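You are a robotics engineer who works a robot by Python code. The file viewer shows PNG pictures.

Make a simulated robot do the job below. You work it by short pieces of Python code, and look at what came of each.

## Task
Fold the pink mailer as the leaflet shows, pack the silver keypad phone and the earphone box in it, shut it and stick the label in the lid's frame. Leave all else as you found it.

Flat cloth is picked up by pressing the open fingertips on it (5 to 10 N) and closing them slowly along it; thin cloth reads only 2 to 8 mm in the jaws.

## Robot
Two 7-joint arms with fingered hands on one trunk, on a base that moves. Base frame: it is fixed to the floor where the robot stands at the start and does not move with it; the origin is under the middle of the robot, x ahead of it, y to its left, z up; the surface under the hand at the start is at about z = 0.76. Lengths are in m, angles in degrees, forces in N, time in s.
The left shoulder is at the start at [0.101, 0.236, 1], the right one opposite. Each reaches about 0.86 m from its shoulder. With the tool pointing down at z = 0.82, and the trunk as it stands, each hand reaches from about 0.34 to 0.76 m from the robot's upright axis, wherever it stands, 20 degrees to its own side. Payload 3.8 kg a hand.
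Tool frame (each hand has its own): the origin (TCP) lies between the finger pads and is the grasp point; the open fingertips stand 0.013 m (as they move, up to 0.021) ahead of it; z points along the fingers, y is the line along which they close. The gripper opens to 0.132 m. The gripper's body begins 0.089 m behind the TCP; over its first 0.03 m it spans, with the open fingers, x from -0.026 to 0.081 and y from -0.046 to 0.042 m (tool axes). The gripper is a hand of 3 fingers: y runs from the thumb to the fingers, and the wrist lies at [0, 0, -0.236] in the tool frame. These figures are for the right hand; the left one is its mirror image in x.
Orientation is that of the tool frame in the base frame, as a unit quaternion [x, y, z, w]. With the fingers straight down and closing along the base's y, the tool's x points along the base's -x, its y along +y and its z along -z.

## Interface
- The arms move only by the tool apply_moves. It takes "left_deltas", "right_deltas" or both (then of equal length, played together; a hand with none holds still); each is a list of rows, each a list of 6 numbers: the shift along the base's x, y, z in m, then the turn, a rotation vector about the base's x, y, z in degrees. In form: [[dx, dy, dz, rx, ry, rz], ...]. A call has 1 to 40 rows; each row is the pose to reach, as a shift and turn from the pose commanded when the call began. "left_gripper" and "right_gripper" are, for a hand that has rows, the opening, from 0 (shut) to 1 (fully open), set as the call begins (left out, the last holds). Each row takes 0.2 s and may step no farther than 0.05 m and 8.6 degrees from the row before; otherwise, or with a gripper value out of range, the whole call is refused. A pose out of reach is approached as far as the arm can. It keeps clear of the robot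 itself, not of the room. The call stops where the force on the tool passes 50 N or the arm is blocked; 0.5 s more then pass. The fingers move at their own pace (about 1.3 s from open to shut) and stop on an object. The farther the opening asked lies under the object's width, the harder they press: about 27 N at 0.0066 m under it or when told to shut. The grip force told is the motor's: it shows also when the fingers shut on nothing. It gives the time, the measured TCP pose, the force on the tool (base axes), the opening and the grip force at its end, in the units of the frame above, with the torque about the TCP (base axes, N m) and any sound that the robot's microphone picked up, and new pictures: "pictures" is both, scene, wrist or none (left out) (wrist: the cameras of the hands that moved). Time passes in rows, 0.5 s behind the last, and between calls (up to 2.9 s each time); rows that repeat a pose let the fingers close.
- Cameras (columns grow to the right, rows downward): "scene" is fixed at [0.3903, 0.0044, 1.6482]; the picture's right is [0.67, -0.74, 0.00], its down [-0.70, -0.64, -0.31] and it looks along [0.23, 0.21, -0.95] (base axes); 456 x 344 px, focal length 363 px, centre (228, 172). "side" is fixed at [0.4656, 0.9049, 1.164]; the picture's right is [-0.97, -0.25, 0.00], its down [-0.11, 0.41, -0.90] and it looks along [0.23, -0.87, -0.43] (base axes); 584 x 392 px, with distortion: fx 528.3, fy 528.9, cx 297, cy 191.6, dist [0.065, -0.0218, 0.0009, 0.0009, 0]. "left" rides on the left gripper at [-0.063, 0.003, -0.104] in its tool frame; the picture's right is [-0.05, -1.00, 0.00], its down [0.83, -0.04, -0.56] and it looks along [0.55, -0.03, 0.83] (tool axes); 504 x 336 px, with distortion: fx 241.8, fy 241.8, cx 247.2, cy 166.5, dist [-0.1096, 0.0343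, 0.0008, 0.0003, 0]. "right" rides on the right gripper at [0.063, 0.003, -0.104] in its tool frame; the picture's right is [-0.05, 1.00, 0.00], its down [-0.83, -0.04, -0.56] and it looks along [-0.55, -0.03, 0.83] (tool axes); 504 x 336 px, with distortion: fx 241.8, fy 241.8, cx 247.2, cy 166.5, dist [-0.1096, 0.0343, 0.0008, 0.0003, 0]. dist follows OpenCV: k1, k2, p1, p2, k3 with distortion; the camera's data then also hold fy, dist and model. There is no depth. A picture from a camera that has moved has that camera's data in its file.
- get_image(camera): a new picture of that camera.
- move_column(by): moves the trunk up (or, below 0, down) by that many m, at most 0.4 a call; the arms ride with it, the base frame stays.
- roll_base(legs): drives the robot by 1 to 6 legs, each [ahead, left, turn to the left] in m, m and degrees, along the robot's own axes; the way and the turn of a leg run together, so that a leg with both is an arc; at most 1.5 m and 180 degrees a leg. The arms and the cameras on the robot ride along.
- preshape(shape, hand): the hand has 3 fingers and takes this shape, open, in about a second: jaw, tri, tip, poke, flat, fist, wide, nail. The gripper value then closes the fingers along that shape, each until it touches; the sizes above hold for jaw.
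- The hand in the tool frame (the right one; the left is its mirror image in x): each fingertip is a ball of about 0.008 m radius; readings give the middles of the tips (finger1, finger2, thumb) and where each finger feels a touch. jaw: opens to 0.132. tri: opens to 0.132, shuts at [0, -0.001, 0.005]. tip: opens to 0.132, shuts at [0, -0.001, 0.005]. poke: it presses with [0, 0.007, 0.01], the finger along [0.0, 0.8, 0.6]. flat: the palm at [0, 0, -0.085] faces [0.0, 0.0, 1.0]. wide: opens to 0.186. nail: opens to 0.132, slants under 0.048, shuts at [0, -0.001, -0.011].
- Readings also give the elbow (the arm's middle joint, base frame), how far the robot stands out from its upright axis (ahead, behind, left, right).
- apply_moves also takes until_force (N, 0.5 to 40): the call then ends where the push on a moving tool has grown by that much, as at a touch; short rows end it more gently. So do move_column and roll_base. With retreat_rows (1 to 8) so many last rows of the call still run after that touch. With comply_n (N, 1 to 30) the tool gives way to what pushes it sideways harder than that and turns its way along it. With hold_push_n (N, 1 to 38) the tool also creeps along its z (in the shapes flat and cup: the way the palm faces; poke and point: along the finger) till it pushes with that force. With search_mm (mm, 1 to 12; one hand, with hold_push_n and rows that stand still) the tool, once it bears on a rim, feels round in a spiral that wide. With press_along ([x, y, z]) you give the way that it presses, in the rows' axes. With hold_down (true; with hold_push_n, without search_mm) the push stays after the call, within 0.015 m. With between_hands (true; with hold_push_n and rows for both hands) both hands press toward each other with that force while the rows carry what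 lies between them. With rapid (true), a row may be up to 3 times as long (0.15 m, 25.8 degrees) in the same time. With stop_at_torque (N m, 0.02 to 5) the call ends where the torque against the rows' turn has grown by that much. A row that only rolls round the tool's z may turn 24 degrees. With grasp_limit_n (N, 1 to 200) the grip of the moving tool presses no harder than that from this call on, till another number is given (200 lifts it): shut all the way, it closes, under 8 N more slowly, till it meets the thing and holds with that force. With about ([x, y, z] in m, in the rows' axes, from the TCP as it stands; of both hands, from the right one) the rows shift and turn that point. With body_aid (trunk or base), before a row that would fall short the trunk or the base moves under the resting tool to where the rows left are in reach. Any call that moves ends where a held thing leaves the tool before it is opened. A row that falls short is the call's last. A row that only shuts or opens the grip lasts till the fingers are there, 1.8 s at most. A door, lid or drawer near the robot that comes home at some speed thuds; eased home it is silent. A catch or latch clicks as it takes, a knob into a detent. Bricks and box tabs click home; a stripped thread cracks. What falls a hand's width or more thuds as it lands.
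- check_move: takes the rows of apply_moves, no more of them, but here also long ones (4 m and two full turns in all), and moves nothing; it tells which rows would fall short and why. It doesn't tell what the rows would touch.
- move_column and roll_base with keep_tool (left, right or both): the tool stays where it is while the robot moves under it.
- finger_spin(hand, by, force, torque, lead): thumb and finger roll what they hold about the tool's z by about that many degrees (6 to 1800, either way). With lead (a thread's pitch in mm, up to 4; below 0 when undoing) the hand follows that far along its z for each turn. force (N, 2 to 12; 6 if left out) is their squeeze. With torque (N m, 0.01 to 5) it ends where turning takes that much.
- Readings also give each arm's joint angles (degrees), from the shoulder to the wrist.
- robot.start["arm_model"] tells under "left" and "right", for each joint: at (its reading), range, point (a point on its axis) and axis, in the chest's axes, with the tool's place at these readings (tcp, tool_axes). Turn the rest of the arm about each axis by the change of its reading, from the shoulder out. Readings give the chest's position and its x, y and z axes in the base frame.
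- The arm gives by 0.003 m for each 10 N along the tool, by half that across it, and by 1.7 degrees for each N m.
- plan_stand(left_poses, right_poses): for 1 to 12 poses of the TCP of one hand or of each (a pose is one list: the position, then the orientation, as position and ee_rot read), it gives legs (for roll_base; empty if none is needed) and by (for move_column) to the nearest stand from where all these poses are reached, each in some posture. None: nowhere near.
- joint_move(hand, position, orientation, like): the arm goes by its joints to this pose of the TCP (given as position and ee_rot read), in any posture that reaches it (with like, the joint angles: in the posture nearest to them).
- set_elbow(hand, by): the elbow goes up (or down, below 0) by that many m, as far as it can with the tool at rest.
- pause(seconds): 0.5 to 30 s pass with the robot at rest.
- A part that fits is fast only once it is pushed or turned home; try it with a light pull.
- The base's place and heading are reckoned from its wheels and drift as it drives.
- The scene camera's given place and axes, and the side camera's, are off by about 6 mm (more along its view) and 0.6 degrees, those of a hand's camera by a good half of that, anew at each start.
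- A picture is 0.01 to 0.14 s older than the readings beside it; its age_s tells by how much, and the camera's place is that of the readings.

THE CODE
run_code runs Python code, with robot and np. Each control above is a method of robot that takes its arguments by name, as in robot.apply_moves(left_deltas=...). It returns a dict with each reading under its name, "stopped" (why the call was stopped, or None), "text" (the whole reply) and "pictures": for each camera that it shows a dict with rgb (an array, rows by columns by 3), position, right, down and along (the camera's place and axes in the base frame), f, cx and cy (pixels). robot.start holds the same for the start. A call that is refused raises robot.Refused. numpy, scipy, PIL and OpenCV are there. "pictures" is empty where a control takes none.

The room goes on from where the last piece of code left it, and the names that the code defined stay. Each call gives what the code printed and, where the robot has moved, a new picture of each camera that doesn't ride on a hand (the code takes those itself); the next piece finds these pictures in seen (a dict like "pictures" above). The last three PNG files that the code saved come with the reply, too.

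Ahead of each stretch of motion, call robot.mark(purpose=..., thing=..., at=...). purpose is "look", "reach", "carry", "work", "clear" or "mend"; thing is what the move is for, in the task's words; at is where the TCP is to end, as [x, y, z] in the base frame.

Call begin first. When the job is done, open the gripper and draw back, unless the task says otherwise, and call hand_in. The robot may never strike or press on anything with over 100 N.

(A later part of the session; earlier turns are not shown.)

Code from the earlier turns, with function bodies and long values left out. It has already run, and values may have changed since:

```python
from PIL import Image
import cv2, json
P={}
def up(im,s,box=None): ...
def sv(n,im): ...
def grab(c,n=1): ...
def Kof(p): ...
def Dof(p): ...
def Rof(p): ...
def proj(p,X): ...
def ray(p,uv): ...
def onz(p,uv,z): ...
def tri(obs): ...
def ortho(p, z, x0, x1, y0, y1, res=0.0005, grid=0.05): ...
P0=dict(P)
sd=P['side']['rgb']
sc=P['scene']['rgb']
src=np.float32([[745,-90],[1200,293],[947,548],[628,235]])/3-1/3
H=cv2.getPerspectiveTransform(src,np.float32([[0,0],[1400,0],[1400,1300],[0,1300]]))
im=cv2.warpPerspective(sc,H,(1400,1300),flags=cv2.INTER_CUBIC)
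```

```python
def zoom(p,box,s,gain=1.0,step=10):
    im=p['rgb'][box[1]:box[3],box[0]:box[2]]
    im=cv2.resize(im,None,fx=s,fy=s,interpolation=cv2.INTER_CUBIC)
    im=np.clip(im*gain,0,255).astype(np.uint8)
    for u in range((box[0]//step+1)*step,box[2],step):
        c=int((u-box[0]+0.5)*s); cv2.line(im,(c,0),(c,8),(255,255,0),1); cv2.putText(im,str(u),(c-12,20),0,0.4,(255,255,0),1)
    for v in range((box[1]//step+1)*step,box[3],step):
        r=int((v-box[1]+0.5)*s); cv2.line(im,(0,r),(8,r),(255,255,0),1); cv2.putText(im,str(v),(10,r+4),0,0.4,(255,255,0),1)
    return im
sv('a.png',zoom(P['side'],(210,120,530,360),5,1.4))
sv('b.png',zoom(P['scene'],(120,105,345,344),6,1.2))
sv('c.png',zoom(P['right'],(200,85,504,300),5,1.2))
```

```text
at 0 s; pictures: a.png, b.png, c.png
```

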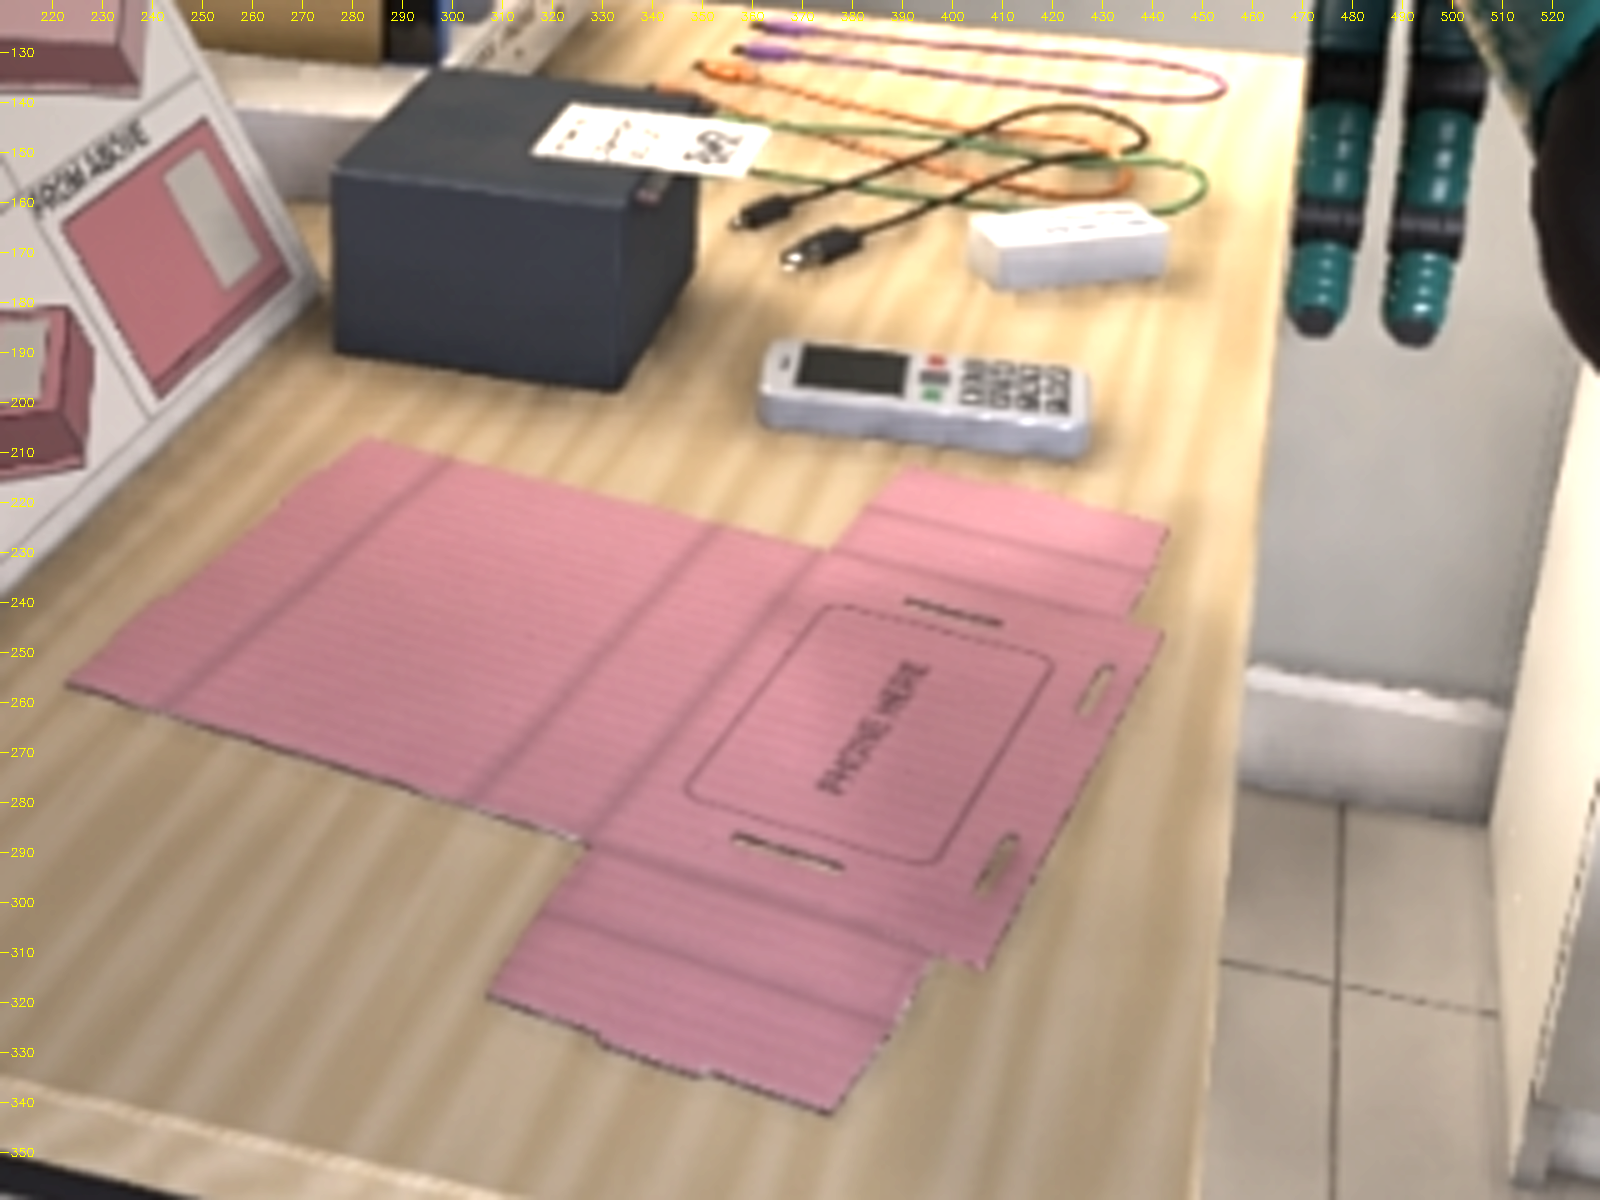

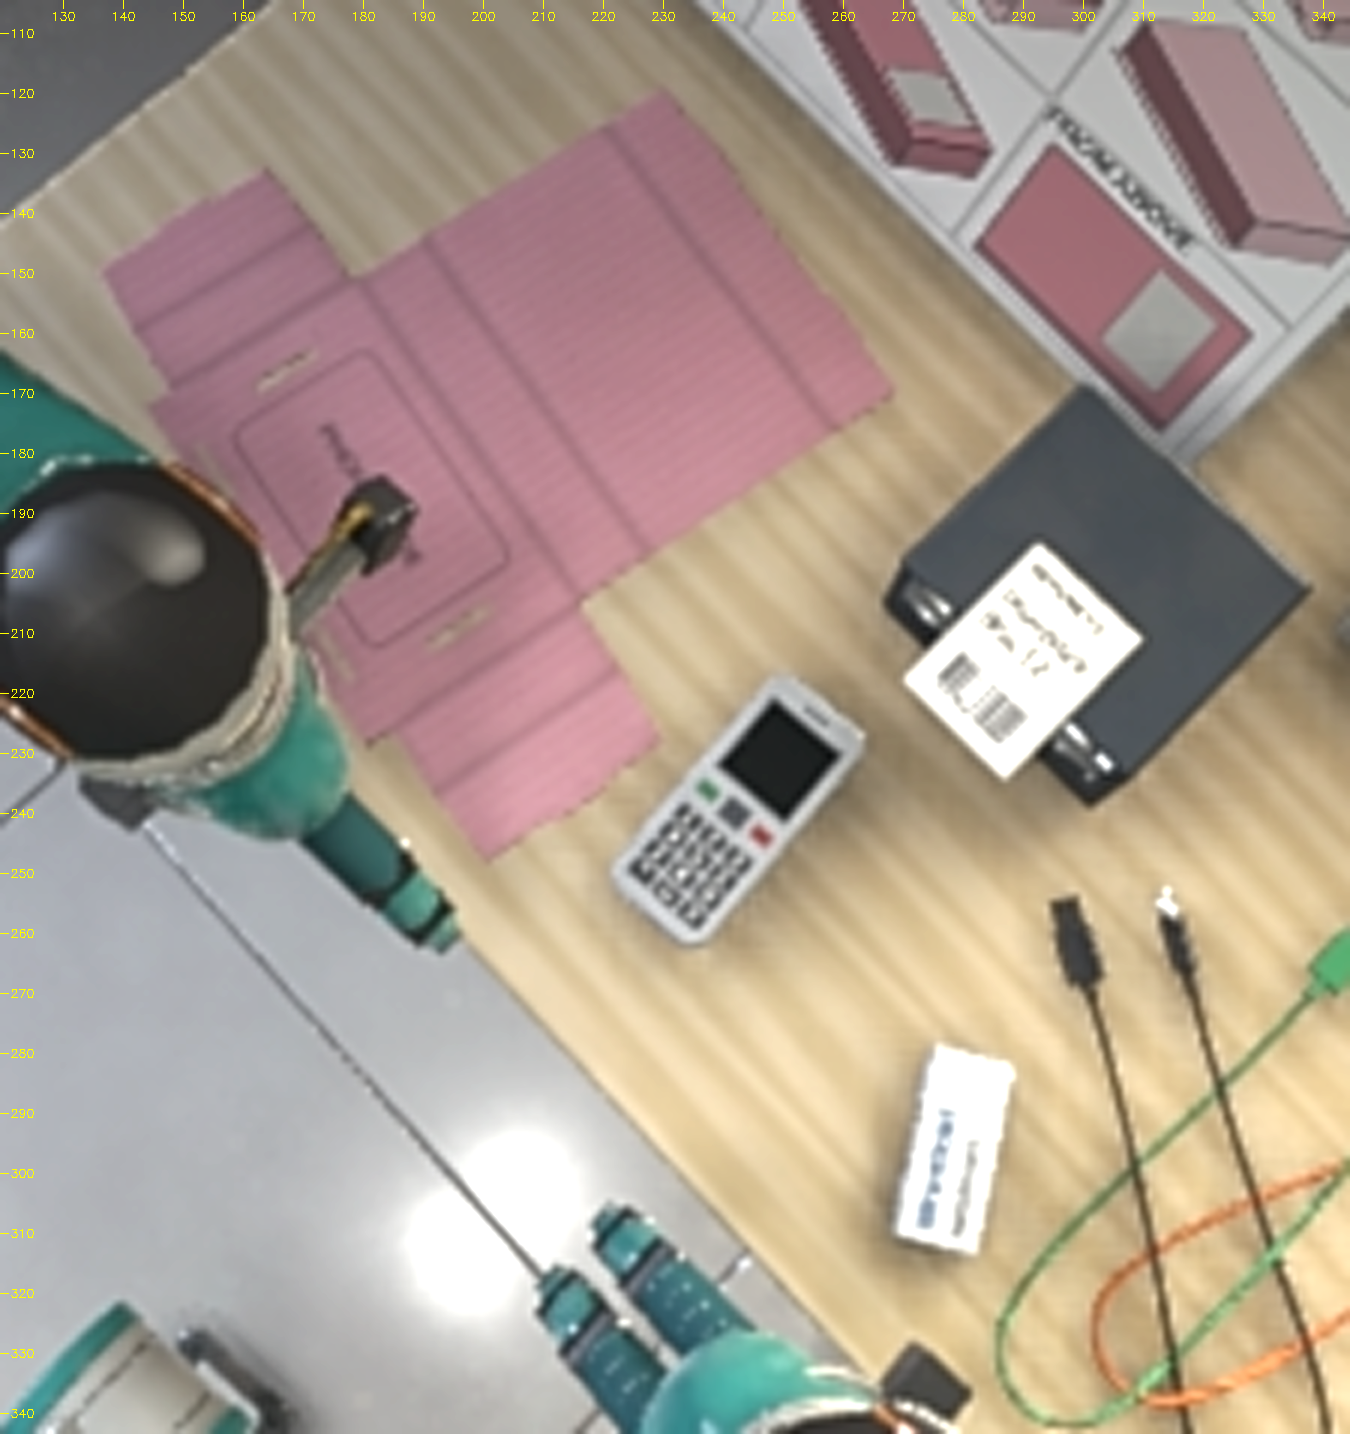

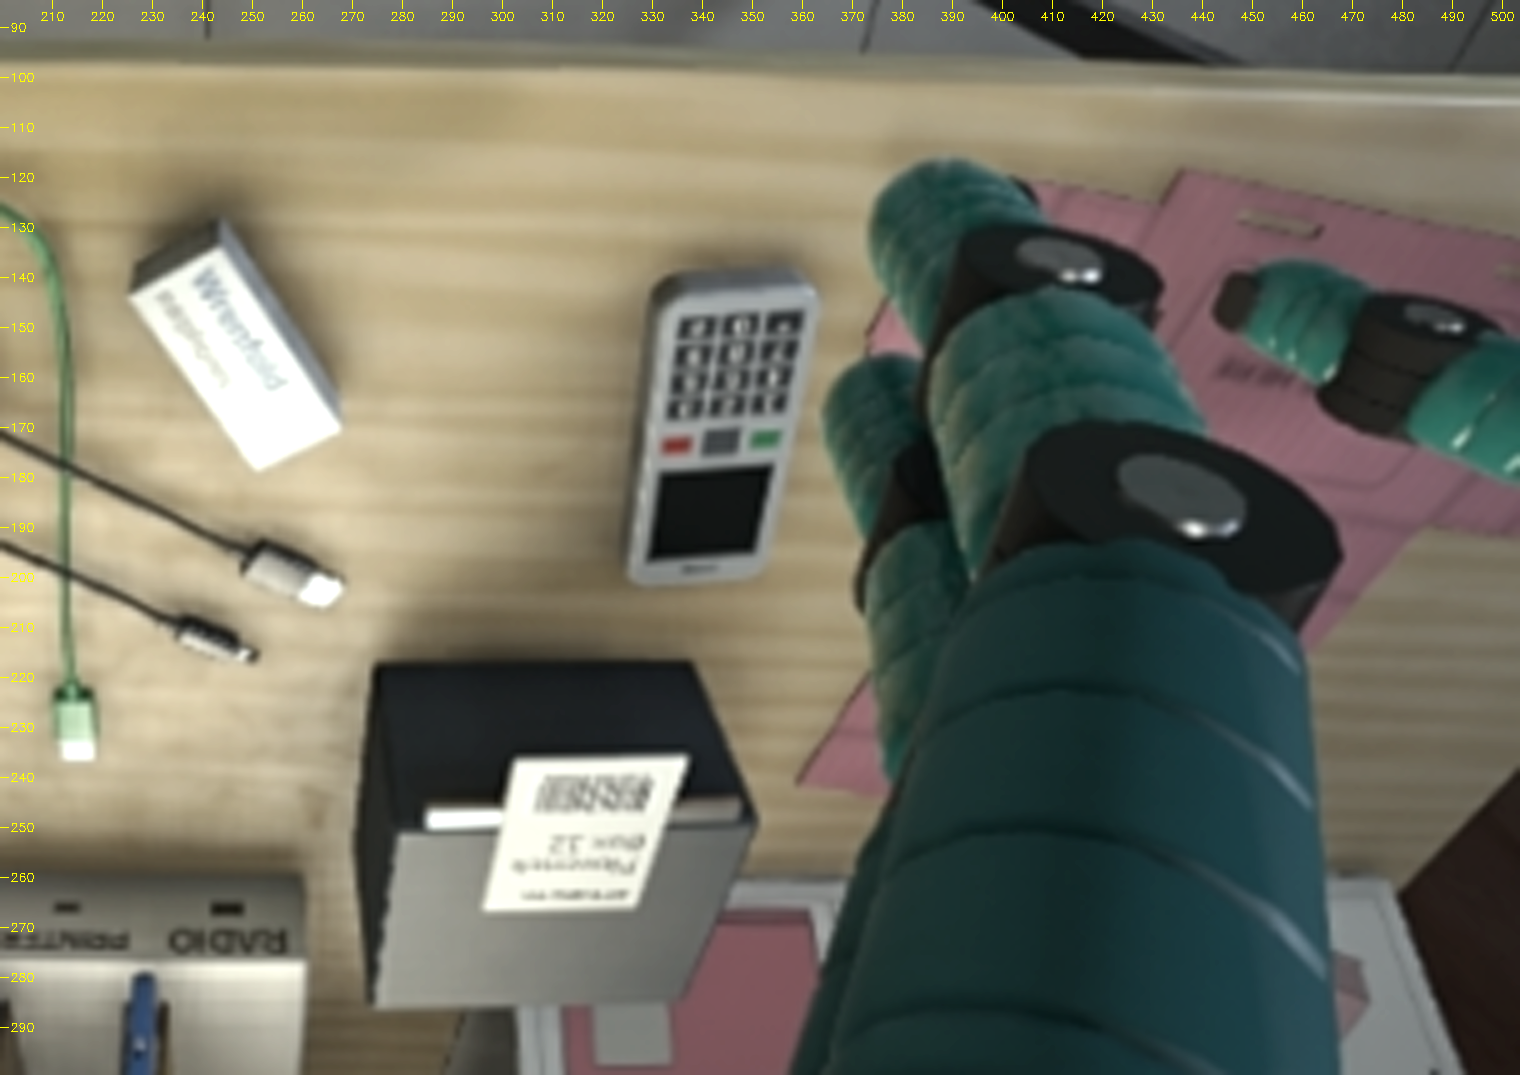

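```python
from scipy.optimize import least_squares
from scipy.spatial.transform import Rotation as Rot
def px(box,s,xy): return np.array([box[0]+xy[0]/s-0.5,box[1]+xy[1]/s-0.5])
S=lambda *a:px((210,120),5,a); C=lambda *a:px((120,105),6,a); Rr=lambda *a:px((200,85),5,a); Lf=lambda *a:px((0,0),2,a)
obs={
'FL':{'side':S(66,684),'scene':C(665,88)},
'FR':{'side':S(363,437),'scene':C(896,390),'right':Rr(796,782)},
'c3L':{'side':S(160,709),'scene':C(607,126)},'c3R':{'side':S(452,457),'scene':C(838,428)},
'c2L':{'side':S(467,802),'scene':C(425,238)},'c2R':{'side':S(720,525),'scene':C(652,553)},
'c1L':{'side':S(590,843),'scene':C(358,279)},'c1R':{'side':S(828,551),'scene':C(585,598)},
'LoB':{'side':S(487,994),'scene':C(267,168)},'LoF':{'side':S(832,1110),'scene':C(102,272)},
'LmB':{'side':S(541,911),'scene':C(311,227)},'LmF':{'side':S(891,1026),'scene':C(135,333)},
'LbF':{'side':S(935,952),'scene':C(170,393)},'BL':{'side':S(985,967),'scene':C(146,407)},
'BR':{'side':S(1164,633),'scene':C(367,748),'right':Rr(1182,170),'left':Lf(476,97)},
'RbF':{'side':S(1126,620),'scene':C(400,728),'right':Rr(1160,205),'left':Lf(485,68)},
'RmB':{'side':S(868,508),'scene':C(622,672)},'RmF':{'side':S(1148,571),'scene':C(438,795)},
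'RoB':{'side':S(906,464),'scene':C(660,738)},'RoF':{'side':S(1170,527),'scene':C(487,862),'left':Lf(624,107)},
'sL':{'side':S(788,851),'scene':C(287,370)},'sR':{'side':S(953,612),'scene':C(460,628)},
'sFL':{'side':S(996,864)},'sFR':{'side':S(1096,688),'scene':C(338,655),'right':Rr(1280,224),'left':Lf(393,50)},
'red':{'side':S(937,360),'scene':C(761,835),'right':Rr(677,445)},
'green':{'side':S(932,395),'scene':C(707,790),'right':Rr(765,439)},
'lNL':{'side':S(745,177),'scene':C(903,679),'right':Rr(689,755)},
'lNR':{'side':S(772,126),'scene':C(1004,779),'right':Rr(513,759)},
'lFR':{'side':S(567,103),'scene':C(1144,638),'right':Rr(483,911)},
'lFL':{'side':S(533,155),'scene':C(1040,542),'right':Rr(635,906)},
'e1':{'scene':C(936,1044),'right':Rr(342,430),'side':S(1000,250)},'e2':{'scene':C(1016,1065),'right':Rr(259,471),'side':S(970,213)},
'e3':{'scene':C(976,1254),'right':Rr(130,295),'side':S(1137,202)},'e4':{'scene':C(895,1232),'right':Rr(220,247),'side':S(1170,232)},
'pFL':{'scene':C(1082,383),'side':S(333,168),'right':Rr(678,1000)},'pFR':{'scene':C(1312,588),'side':S(432,68),'right':Rr(376,1008)},
'pNL':{'scene':C(903,562),'side':S(626,203),'right':Rr(757,820)},'pNR':{'scene':C(1128,775),'right':Rr(398,834)},
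'pbL':{'scene':C(882,598),'side':S(622,391),'right':Rr(692,660)},'pbR':{'scene':C(1090,807),'side':S(696,268),'right':Rr(376,662)},
}
def adj(p,c):
    q=dict(p); q['position']=p['position']+c[:3]; R=Rot.from_rotvec(c[3:]).as_matrix()
    for k in ['right','down','along']: q[k]=R@p[k]
    return q
def tips(r,h):
    R=Rot.from_quat(r[h+'_ee_rot']).as_matrix(); return np.array(r[h+'_position'])+np.array(r[h+'_fingertips'])@R.T
# mailer frame: u away from robot (origin base/back crease middle), v to the left
def mailer(m):
    x,y,z,yaw,W,D,lip,h1,h2,hb,Ld,hf,aL1,aL2,aR1,aR2,a1,a2,a3,si,su,fu,fv,ub=m
    pts={}
    for s,n,b1,b2 in [(1,'L',aL1,aL2),(-1,'R',aR1,aR2)]:
        pts['c1'+n]=[0,s*W/2,0]; pts['B'+n]=[-D-lip,s*W/2,0]; pts[n+'bF']=[-D,s*W/2,0]
        v1=W/2+h1*np.cos(b1); z1=h1*np.sin(b1); v2=v1+h2*np.cos(b1+b2); z2=z1+h2*np.sin(b1+b2)
        pts[n+'mB']=[-ub,s*v1,z1];pts[n+'mF']=[-D,s*v1,z1];pts[n+'oB']=[-ub,s*v2,z2];pts[n+'oF']=[-D,s*v2,z2]
        u=hb*np.cos(a1);w=hb*np.sin(a1);pts['c2'+n]=[u,s*W/2,w]
        u+=Ld*np.cos(a1+a2);w+=Ld*np.sin(a1+a2);pts['c3'+n]=[u,s*W/2,w]
        u+=hf*np.cos(a1+a2+a3);w+=hf*np.sin(a1+a2+a3);pts['F'+n]=[u,s*W/2,w]
        pts['s'+n]=[-su,s*(W/2-si),0]; pts['sF'+n]=[-fu,s*fv,0]
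    R=Rot.from_euler('z',yaw).as_matrix()
    return {k:R@np.array(v)+[x,y,z] for k,v in pts.items()}
m0=np.array([0.545,0.255,0.762,-0.22,0.178,0.092,0.012,0.032,0.035,0.034,0.093,0.032,0,0,0,0,0,0,0,0.018,0.046,0.095,0.045,0.001])
free=[k for k in obs if k not in mailer(m0)]
X0=np.array([tri([(P0[c],uv) for c,uv in obs[k].items()])[0] for k in free])
cams=['scene','side','left','right']
tl=tips(robot.start,'left'); tr=tips(robot.start,'right')
print(proj(P0['side'],tl),proj(P0['scene'],tl),proj(P0['scene'],tr))
def res(v):
    cs={c:adj(P0[c],v[6*i:6*i+6]) for i,c in enumerate(cams)}
    m=v[24:48]; pts=mailer(m); pts.update({k:v[48+3*i:51+3*i] for i,k in enumerate(free)})
    r=[]
    for k in obs:
        for c,uv in obs[k].items(): r+=list((proj(cs[c],pts[k])[0]-uv)/0.5)
    for i,c in enumerate(cams):
        f=1 if i<2 else 0.55
        r+=list(v[6*i:6*i+3]/(0.005*f))+list(v[6*i+3:6*i+6]/(np.radians(0.45)*f))
    r+=[(pts['pbL'][2]-m[2]+0.002)/0.001,(pts['pbR'][2]-m[2]+0.002)/0.001]
    r+=list((proj(cs['side'],tl[0])[0]-S(1320,305))/1.0)+list((proj(cs['side'],tl[1])[0]-S(1417,314))/1.0)
    return np.array(r)
sol=least_squares(res,np.r_[np.zeros(24),m0,X0.ravel()],loss='soft_l1',x_scale=0.01)
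v=sol.x; np.set_printoptions(precision=4,suppress=True,linewidth=150)
CAL={c:v[6*i:6*i+6] for i,c in enumerate(cams)}
for c in cams: print(c,CAL[c][:3],np.degrees(CAL[c][3:]))
cov=np.linalg.inv(sol.jac.T@sol.jac); sdv=np.sqrt(np.diag(cov))
for n,a,b in zip('x,y,z,yaw,W,D,lip,h1,h2,hb,Ld,hf,aL1,aL2,aR1,aR2,a1,a2,a3,si,su,fu,fv,ub'.split(','),v[24:48],sdv[24:48]):
    k=57.3 if n[0]=='a' or n=='yaw' else 1000
    print(n,round(a*k,1),'+-',round(b*k,1))
PT={k:v[48+3*i:51+3*i] for i,k in enumerate(free)}
for k in PT: print(k,PT[k])
print(np.sqrt(np.mean(res(v)**2)))
M0=v[24:48].copy()
```

```text
[[465.69210202 174.8951095 ]
 [487.39138372 175.99184529]
 [472.90034795 136.45034924]] [[149.26036818 199.08865736]
 [140.4148312  207.70780394]
 [195.19315826 251.73794474]] [[217.75200779 313.53890694]
 [226.82418705 302.82121419]
 [287.657724   371.91687038]]
scene [ 0.0078 -0.0002  0.0026] [ 0.111  -0.6695  0.3854]
side [ 0.0037 -0.0023  0.0044] [-0.1153  0.1996  0.4926]
left [-0.0005  0.0019 -0.0047] [ 0.0492  0.0113 -0.2625]
right [-0.0014 -0.0002 -0.0007] [0.0399 0.1713 0.0843]
x 558.8 +- 1.7
y 252.7 +- 2.2
z 759.6 +- 1.6
yaw -12.7 +- 0.2
W 177.2 +- 1.1
D 92.7 +- 0.8
lip 13.3 +- 0.5
h1 33.2 +- 0.7
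h2 34.1 +- 0.9
hb 36.0 +- 0.8
Ld 97.4 +- 1.0
hf 32.7 +- 0.9
aL1 0.9 +- 1.5
aL2 -1.2 +- 3.0
aR1 -0.5 +- 1.5
aR2 0.0 +- 3.0
a1 -0.1 +- 1.8
a2 0.2 +- 2.3
a3 -2.2 +- 2.2
si 19.7 +- 0.8
su 47.4 +- 0.8
fu 96.2 +- 0.8
fv 47.7 +- 0.7
ub 3.2 +- 0.8
red [0.5169 0.046  0.7729]
green [0.516  0.0737 0.7726]
lNL [0.5886 0.0429 0.8331]
lNR [ 0.5866 -0.0104  0.8328]
lFR [ 0.6644 -0.0144  0.833 ]
lFL [0.6661 0.0383 0.8322]
e1 [ 0.5035 -0.0573  0.7749]
e2 [ 0.5167 -0.0833  0.7776]
e3 [ 0.4547 -0.1161  0.7766]
e4 [ 0.4413 -0.09    0.7759]
pFL [0.7318 0.0656 0.8303]
pFR [ 0.7264 -0.0492  0.8304]
pNL [0.6248 0.0724 0.8309]
pNR [ 0.6188 -0.0438  0.8336]
pbL [0.6245 0.0727 0.7591]
pbR [ 0.6181 -0.0444  0.7586]
0.7830939961798821
at 0 s; pictures: none, as the robot has not moved
```

```python
AM=robot.start['arm_model']
def fk(h,q):
    m=AM[h]; R=np.eye(3); t=np.zeros(3); J=[]
    for i in range(7):
        a=np.array(m['axis'][i]); a=a/np.linalg.norm(a); p=np.array(m['point'][i])
        J.append(R@p+t)
        Ri=Rot.from_rotvec(a*np.radians(q[i]-m['at'][i])).as_matrix()
        t=R@(p-Ri@p)+t; R=R@Ri
    return R@np.array(m['tcp'])+t, R@np.array(m['tool_axes']).T, np.array(J)
def chest(r): return np.array(r['chest position']), np.array(r['chest axes']).T
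cp,cR=chest(robot.start)
p,R,J=fk('left',AM['left']['at']); print(cp+cR@p, cR@R, J@cR.T+cp)
def ik(h,pos,Rt,cp,cR,q0=None):
    m=AM[h]; lo,hi=np.array(m['range']).T; q0=np.clip(m['at'] if q0 is None else q0,lo+1,hi-1); mid=(lo+hi)/2
    def f(q):
        p,R,_=fk(h,q)
        return np.r_[(cp+cR@p-pos)*1000,Rot.from_matrix(cR@R@Rt.T).as_rotvec()*300,((q-mid)/(hi-mid))**6*2]
    s=least_squares(f,q0,bounds=(lo,hi),max_nfev=60); r=f(s.x)
    return s.x.round(0),round(np.linalg.norm(r[:6]),1)
MO=M0[:3].copy(); MY=M0[3]
def Rz(a): return Rot.from_euler('z',a,degrees=True).as_matrix()
def Rx(a): return Rot.from_euler('x',a,degrees=True).as_matrix()
def Ry(a): return Rot.from_euler('y',a,degrees=True).as_matrix()
RD=np.diag([-1.,1,-1])
def Wd(u,v,z): return MO+Rz(np.degrees(MY))@np.array([u,v,z])
def Ori(yaw=0,leanL=0,leanB=0):
    # leanL: wrist to the left; leanB: wrist toward the robot (mailer axes)
    return Rz(np.degrees(MY))@Rx(-leanL)@Ry(-leanB)@Rz(yaw)@RD
tests=[('left',Wd(-.048,.14,.01),Ori(0,15)),('left',Wd(-.048,.11,.03),Ori(0,-30)),('left',Wd(-.048,.11,.07),Ori(0,0)),('right',Wd(-.048,-.04,.01),Ori(0,-30)),
('right',Wd(-.048,-.14,.01),Ori(0,-15)),('right',Wd(-.048,-.11,.03),Ori(0,30)),('left',Wd(-.048,.04,.01),Ori(0,30)),
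('left',Wd(.15,.03,.01),Ori(-90,0,-12)),('left',Wd(.15,.03,.01),Ori(90,0,-12)),('left',Wd(-.02,.03,.16),Ori(-90,0,0)),('right',np.array([.48,-.087,.77]),Rz(30)@RD)]
for d in [(0,0),(0,0.22),(0.05,0.22),(0.1,0.22)]:
    print(d)
    for h,p,R in tests: print('  ',h,p,*ik(h,p,R,cp+[d[0],d[1],0],cR))
q=lambda R:list(Rot.from_matrix(R).as_quat())
r=robot.plan_stand(left_poses=[list(p)+q(R) for h,p,R in tests if h=='left'],right_poses=[list(p)+q(R) for h,p,R in tests if h=='right'])
print(r['text'])
```

```text
[0.4013 0.1791 0.9015] [[-1.0001 -0.0002  0.    ]
 [-0.0002  1.     -0.0001]
 [ 0.     -0.0001 -1.0001]] [[0.072  0.1741 0.9908]
 [0.1014 0.2358 1.    ]
 [0.171  0.3029 0.9965]
 [0.3514 0.4415 1.0035]
 [0.3864 0.3616 1.0518]
 [0.4014 0.1791 1.1379]
 [0.4014 0.1791 1.0829]]
(0, 0)
   left [0.5427 0.3998 0.7696] [ 91.  89. -59.  82. -70.  85. -87.] 0.0
   left [0.5361 0.3705 0.7896] [ 131.   80. -106.  109. -102.   90.  -46.] 0.0
   left [0.5361 0.3705 0.8296] [119.  91. -82.  96. -78.  87. -71.] 0.0
   right [0.5032 0.2242 0.7696] [115.  21. -71.  81.  78. -63.   8.] 0.0
   right [0.4813 0.1266 0.7696] [123.  31. -80.  92.  90. -71.  11.] 0.0
   right [0.4879 0.1559 0.7896] [ 136.  -18.  -98.   11.  105. -112.  -24.] 22.7
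   left [0.5207 0.3022 0.7696] [ 93.  88. -65.  90. -56.  77. -84.] 0.0
   left [0.7117 0.2491 0.7696] [ 117.   42.  -75.   35.  -90.   98. -172.] 40.3
   left [0.7117 0.2491 0.7696] [ 118.   31.  -53.   11. -114.  101.   -8.] 27.2
   left [0.5459 0.2863 0.9196] [ 137.   81.  -90.   93.  -71.   95. -151.] 0.0
   right [ 0.48  -0.087  0.77 ] [126.  58. -90. 110.  98. -78. -42.] 0.0
(0, 0.22)
   left [0.5427 0.3998 0.7696] [110.  72. -76.  97. -74.  75. -54.] 0.0
   left [0.5361 0.3705 0.7896] [ 140.   45. -109.   97.  -85.   91.  -26.] 0.0
   left [0.5361 0.3705 0.8296] [132.  65. -91. 100. -75.  82. -42.] 0.0
   right [0.5032 0.2242 0.7696] [100.  56. -62. 112.  83. -65.  -1.] 0.0
   right [0.4813 0.1266 0.7696] [113.  69. -78. 117.  93. -69.  -3.] 0.0
   right [0.4879 0.1559 0.7896] [ 142.   30. -110.   84.  114.  -94.   -4.] 0.0
   left [0.5207 0.3022 0.7696] [ 98.  64. -60.  99. -74.  72. -49.] 0.0
   left [0.7117 0.2491 0.7696] [ 125.   14.  -84.   11.  -79.   94. -169.] 54.3
   left [0.7117 0.2491 0.7696] [125.  14. -84.  11. -80.  94.  11.] 54.3
   left [0.5459 0.2863 0.9196] [ 142.   52.  -89.   86.  -67.   91. -130.] 0.0
   right [ 0.48  -0.087  0.77 ] [108.  91. -77. 115.  96. -80. -71.] 0.0
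(0.05, 0.22)
   left [0.5427 0.3998 0.7696] [105.  78. -70. 110. -77.  75. -47.] 0.0
   left [0.5361 0.3705 0.7896] [ 141.   47. -108.  109.  -84.   91.  -18.] 0.0
   left [0.5361 0.3705 0.8296] [132.  70. -89. 112. -76.  82. -34.] 0.0
   right [0.5032 0.2242 0.7696] [ 98.  58. -62. 123.  79. -65.   9.] 0.0
   right [0.4813 0.1266 0.7696] [111.  71. -75. 128.  90. -70.   5.] 0.0
   right [0.4879 0.1559 0.7896] [ 143.   32. -107.   96.  115.  -93.    6.] 0.0
   left [0.5207 0.3022 0.7696] [ 91.  67. -53. 111. -78.  72. -41.] 0.0
   left [0.7117 0.2491 0.7696] [ 125.   13.  -85.   11.  -78.   98. -167.] 17.0
   left [0.7117 0.2491 0.7696] [125.  13. -84.  11. -79.  98.  13.] 17.0
   left [0.5459 0.2863 0.9196] [ 142.   56.  -86.   98.  -66.   90. -121.] 0.0
   right [ 0.48  -0.087  0.77 ] [112.  98. -83. 126.  96. -77. -67.] 0.0
(0.1, 0.22)
   left [0.5427 0.3998 0.7696] [100.  82. -65. 122. -79.  75. -41.] 0.0
   left [0.5361 0.3705 0.7896] [ 142.   48. -107.  119.  -83.   91.   -8.] 0.0
   left [0.5361 0.3705 0.8296] [131.  73. -87. 123. -76.  82. -26.] 0.0
   right [0.5032 0.2242 0.7696] [ 90.  55. -53. 132.  73. -74.  16.] 0.0
   right [0.4813 0.1266 0.7696] [ 94.  68. -55. 138.  85. -82.  13.] 0.0
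   right [0.4879 0.1559 0.7896] [ 143.   33. -104.  106.  115.  -92.   15.] 0.0
   left [0.5207 0.3022 0.7696] [ 87.  70. -51. 123. -80.  70. -34.] 0.0
   left [0.7117 0.2491 0.7696] [ 128.   27.  -95.   44.  -66.   92. -150.] 0.0
   left [0.7117 0.2491 0.7696] [ 131.   26. -104.   44.  -58.   89.   28.] 0.0
   left [0.5459 0.2863 0.9196] [ 142.   59.  -83.  109.  -65.   90. -112.] 0.0
   right [ 0.48  -0.087  0.77 ] [ 62.  98. -28. 134.  95. -86. -62.] 0.0
legs: [[0.15, 0.15, 0.0], [0.0, 0.0, -15.0]]
by: 0.0
at 0 s; pictures: scene, side
```

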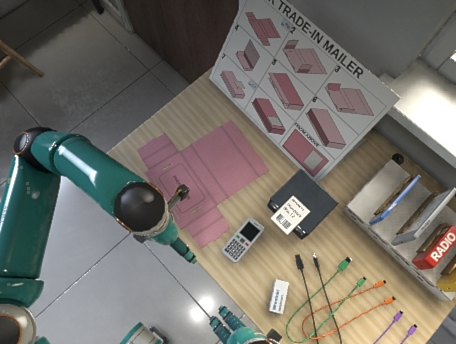

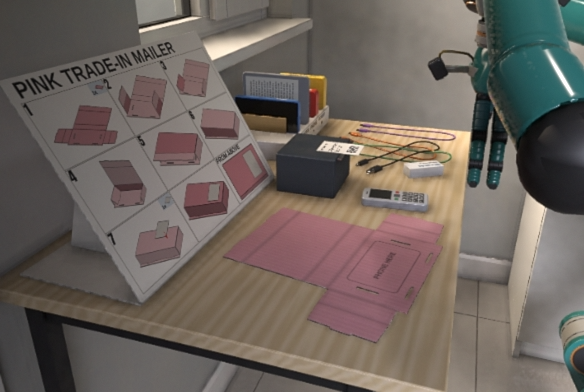

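```python
robot.mark(purpose='reach',thing='pink mailer',at=[0.46,0.40,0.90])
r=robot.roll_base(legs=[[0.06,0.22,0]])
r=robot.preshape(shape='nail',hand='left')
print(r['text'])
ST=r
for c in P: P[c]=grab(c,4)
sv('a.png',up(P['side']['rgb'],2.5)); sv('b.png',np.vstack([up(P['left']['rgb'],2),up(P['right']['rgb'],2)]))
```

```text
t: 3.8
left_position: [0.4632, 0.3999, 0.9025]
left_ee_rot: [0.0, 1.0, -0.001, 0.001]
left_wrist_force: [0.1, 0.4, -0.5]
left_torque: [-0.02, 0.05, 0.01]
left_grip_width: 0.132
left_grasp_force: 0.0
left_shape: nail
left_fingertips: [[-0.0134, 0.074, 0.0055], [0.0122, 0.0739, 0.0042], [0.0002, -0.0751, 0.0042]]
left_joint angles: [102.3, 67.4, -34.4, 126.0, -72.9, 115.2, -4.7]
left_elbow: [0.4134, 0.6656, 1.0049]
right_position: [0.4225, 0.14, 0.9691]
right_ee_rot: [0.001, 1.0, 0.0, -0.001]
right_wrist_force: [0.0, -0.3, 0.1]
right_torque: [0.04, -0.03, 0.01]
right_grip_width: 0.1321
right_grasp_force: 0.0
right_shape: jaw
right_fingertips: [[0.012, 0.0737, 0.0053], [-0.0119, 0.0739, 0.0045], [-0.0002, -0.0752, 0.0037]]
right_joint angles: [125.1, 53.8, -45.5, 120.3, 117.1, -112.7, 12.8]
right_elbow: [0.4578, -0.1292, 1.0789]
trunk travel left (down, up): [-0.3, 0.182]
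robot x, y, heading: [0.059, 0.2237, -0.0]
stands out: [0.489, 0.289, 0.516, 0.421]
chest position: [0.1156, 0.2209, 1.0014]
chest axes: [[0.8432, -0.0007, -0.5375], [0.0008, 1.0, 0.0], [0.5375, -0.0005, 0.8432]]
at 4 s; pictures: scene, side, a.png, b.png
```

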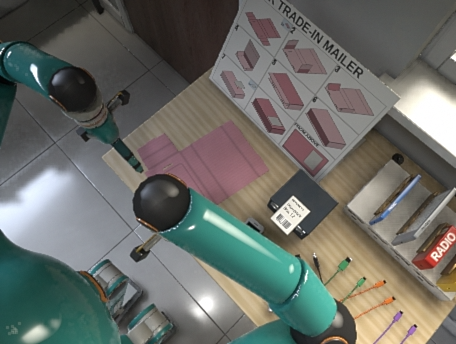

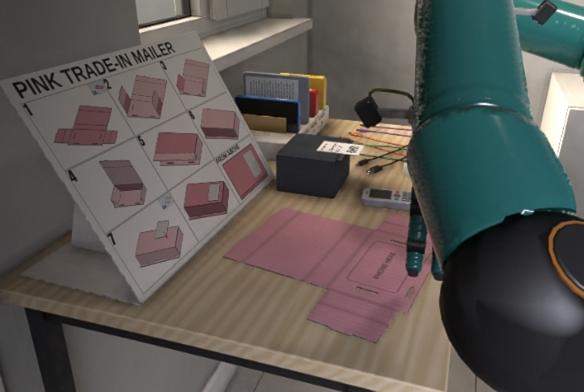

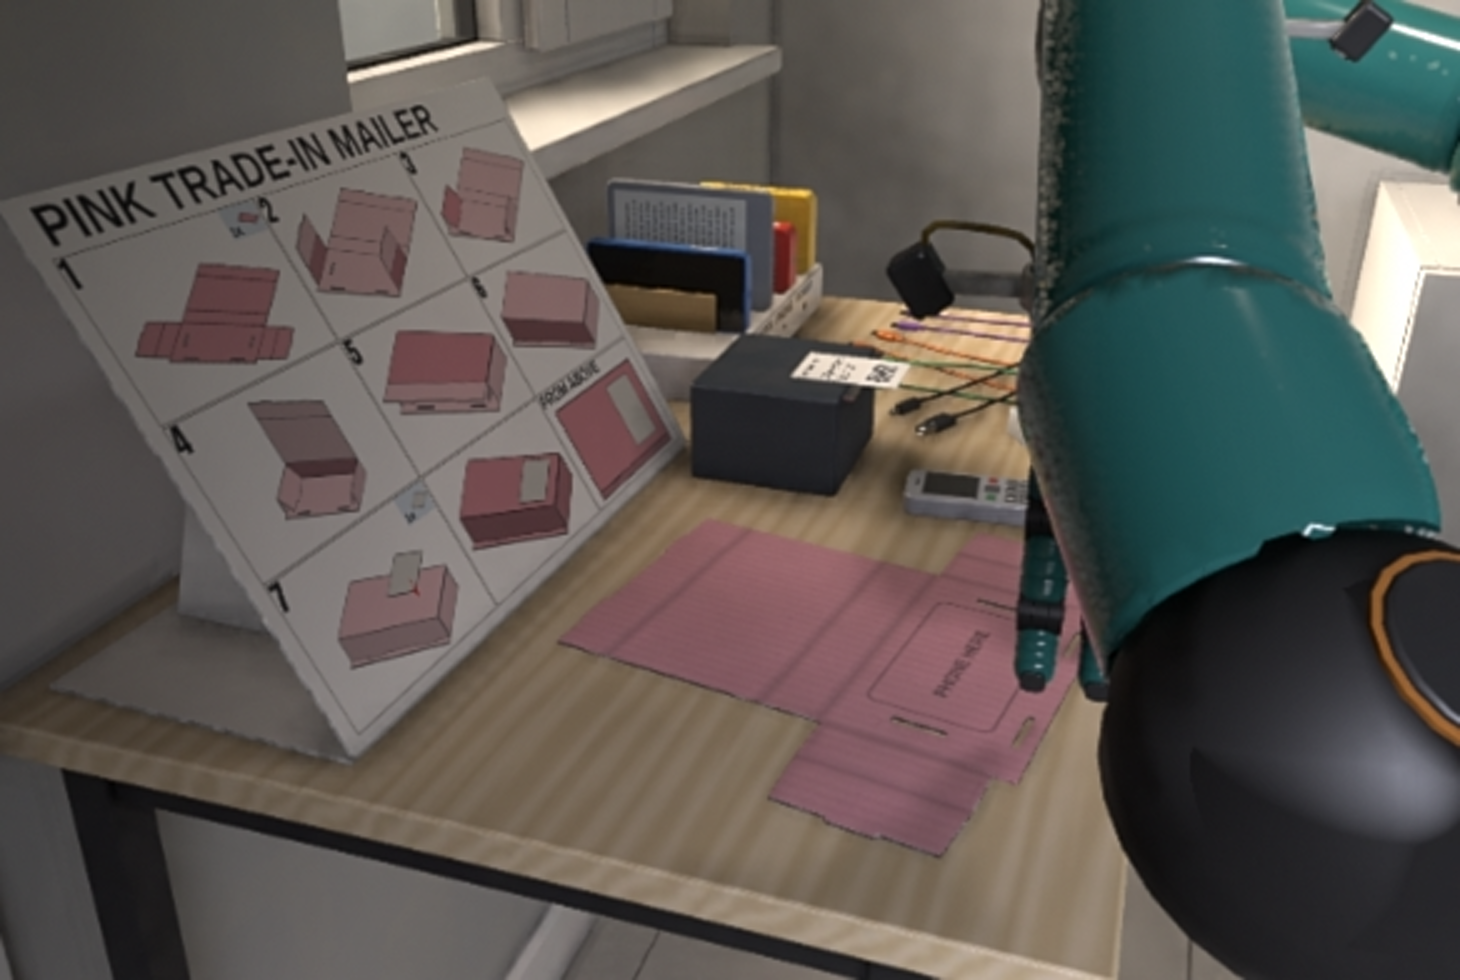

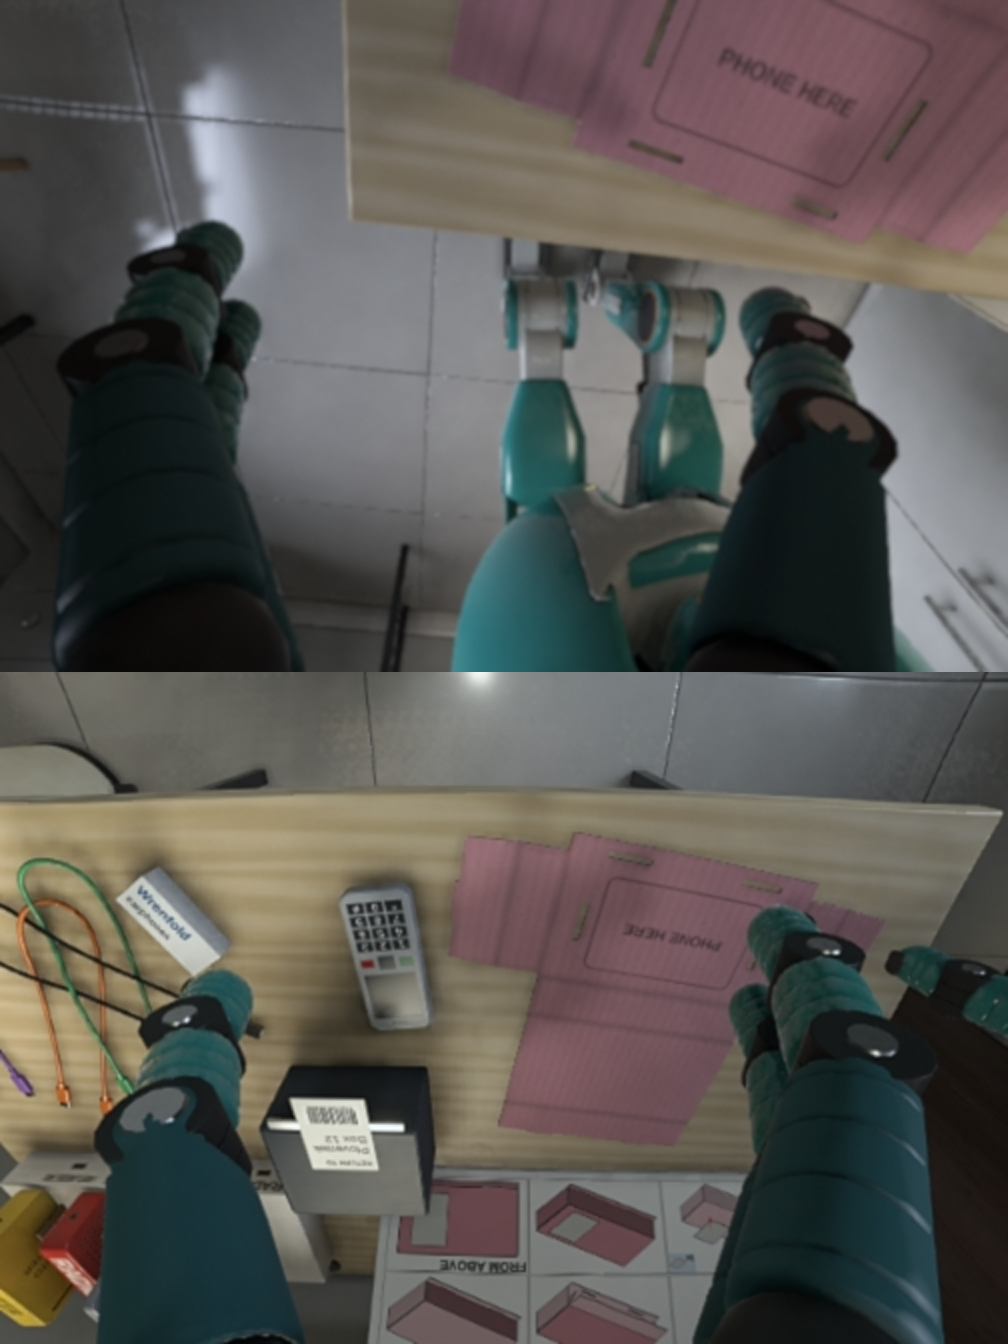

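```python
def calp(c,p):
    # hand cameras: correction held in the camera's own axes
    if c in ('scene','side'): return adj(p,CAL[c])
    R0=Rof(P0[c]); R1=Rof(p)
    return adj(p,np.r_[R1.T@(R0@CAL[c][:3]),R1.T@(R0@CAL[c][3:])])
def look(c,n=3): return calp(c,grab(c,n))
def over(p,pts,box,s,gain=1.0,col=(0,255,0),lab=False):
    im=zoom(p,box,s,gain)
    for k,X in pts.items():
        if (np.array(X)-p['position'])@p['along']<0.01: continue
        u=proj(p,X)[0]; c=(int((u[0]-box[0]+0.5)*s),int((u[1]-box[1]+0.5)*s))
        if abs(c[0])<1e4 and abs(c[1])<1e4:
            cv2.circle(im,c,3,col,1)
            if lab: cv2.putText(im,str(k),(c[0]+4,c[1]-4),0,0.4,col,1)
    return im
P1=dict(P)
pts=mailer(M0); pts.update(PT)
sv('a.png',over(calp('left',P['left']),pts,(210,0,504,150),5,1.5))
sv('b.png',over(calp('right',P['right']),pts,(150,60,460,260),5,1.4))
```

```text
at 4 s; pictures: a.png, b.png
```

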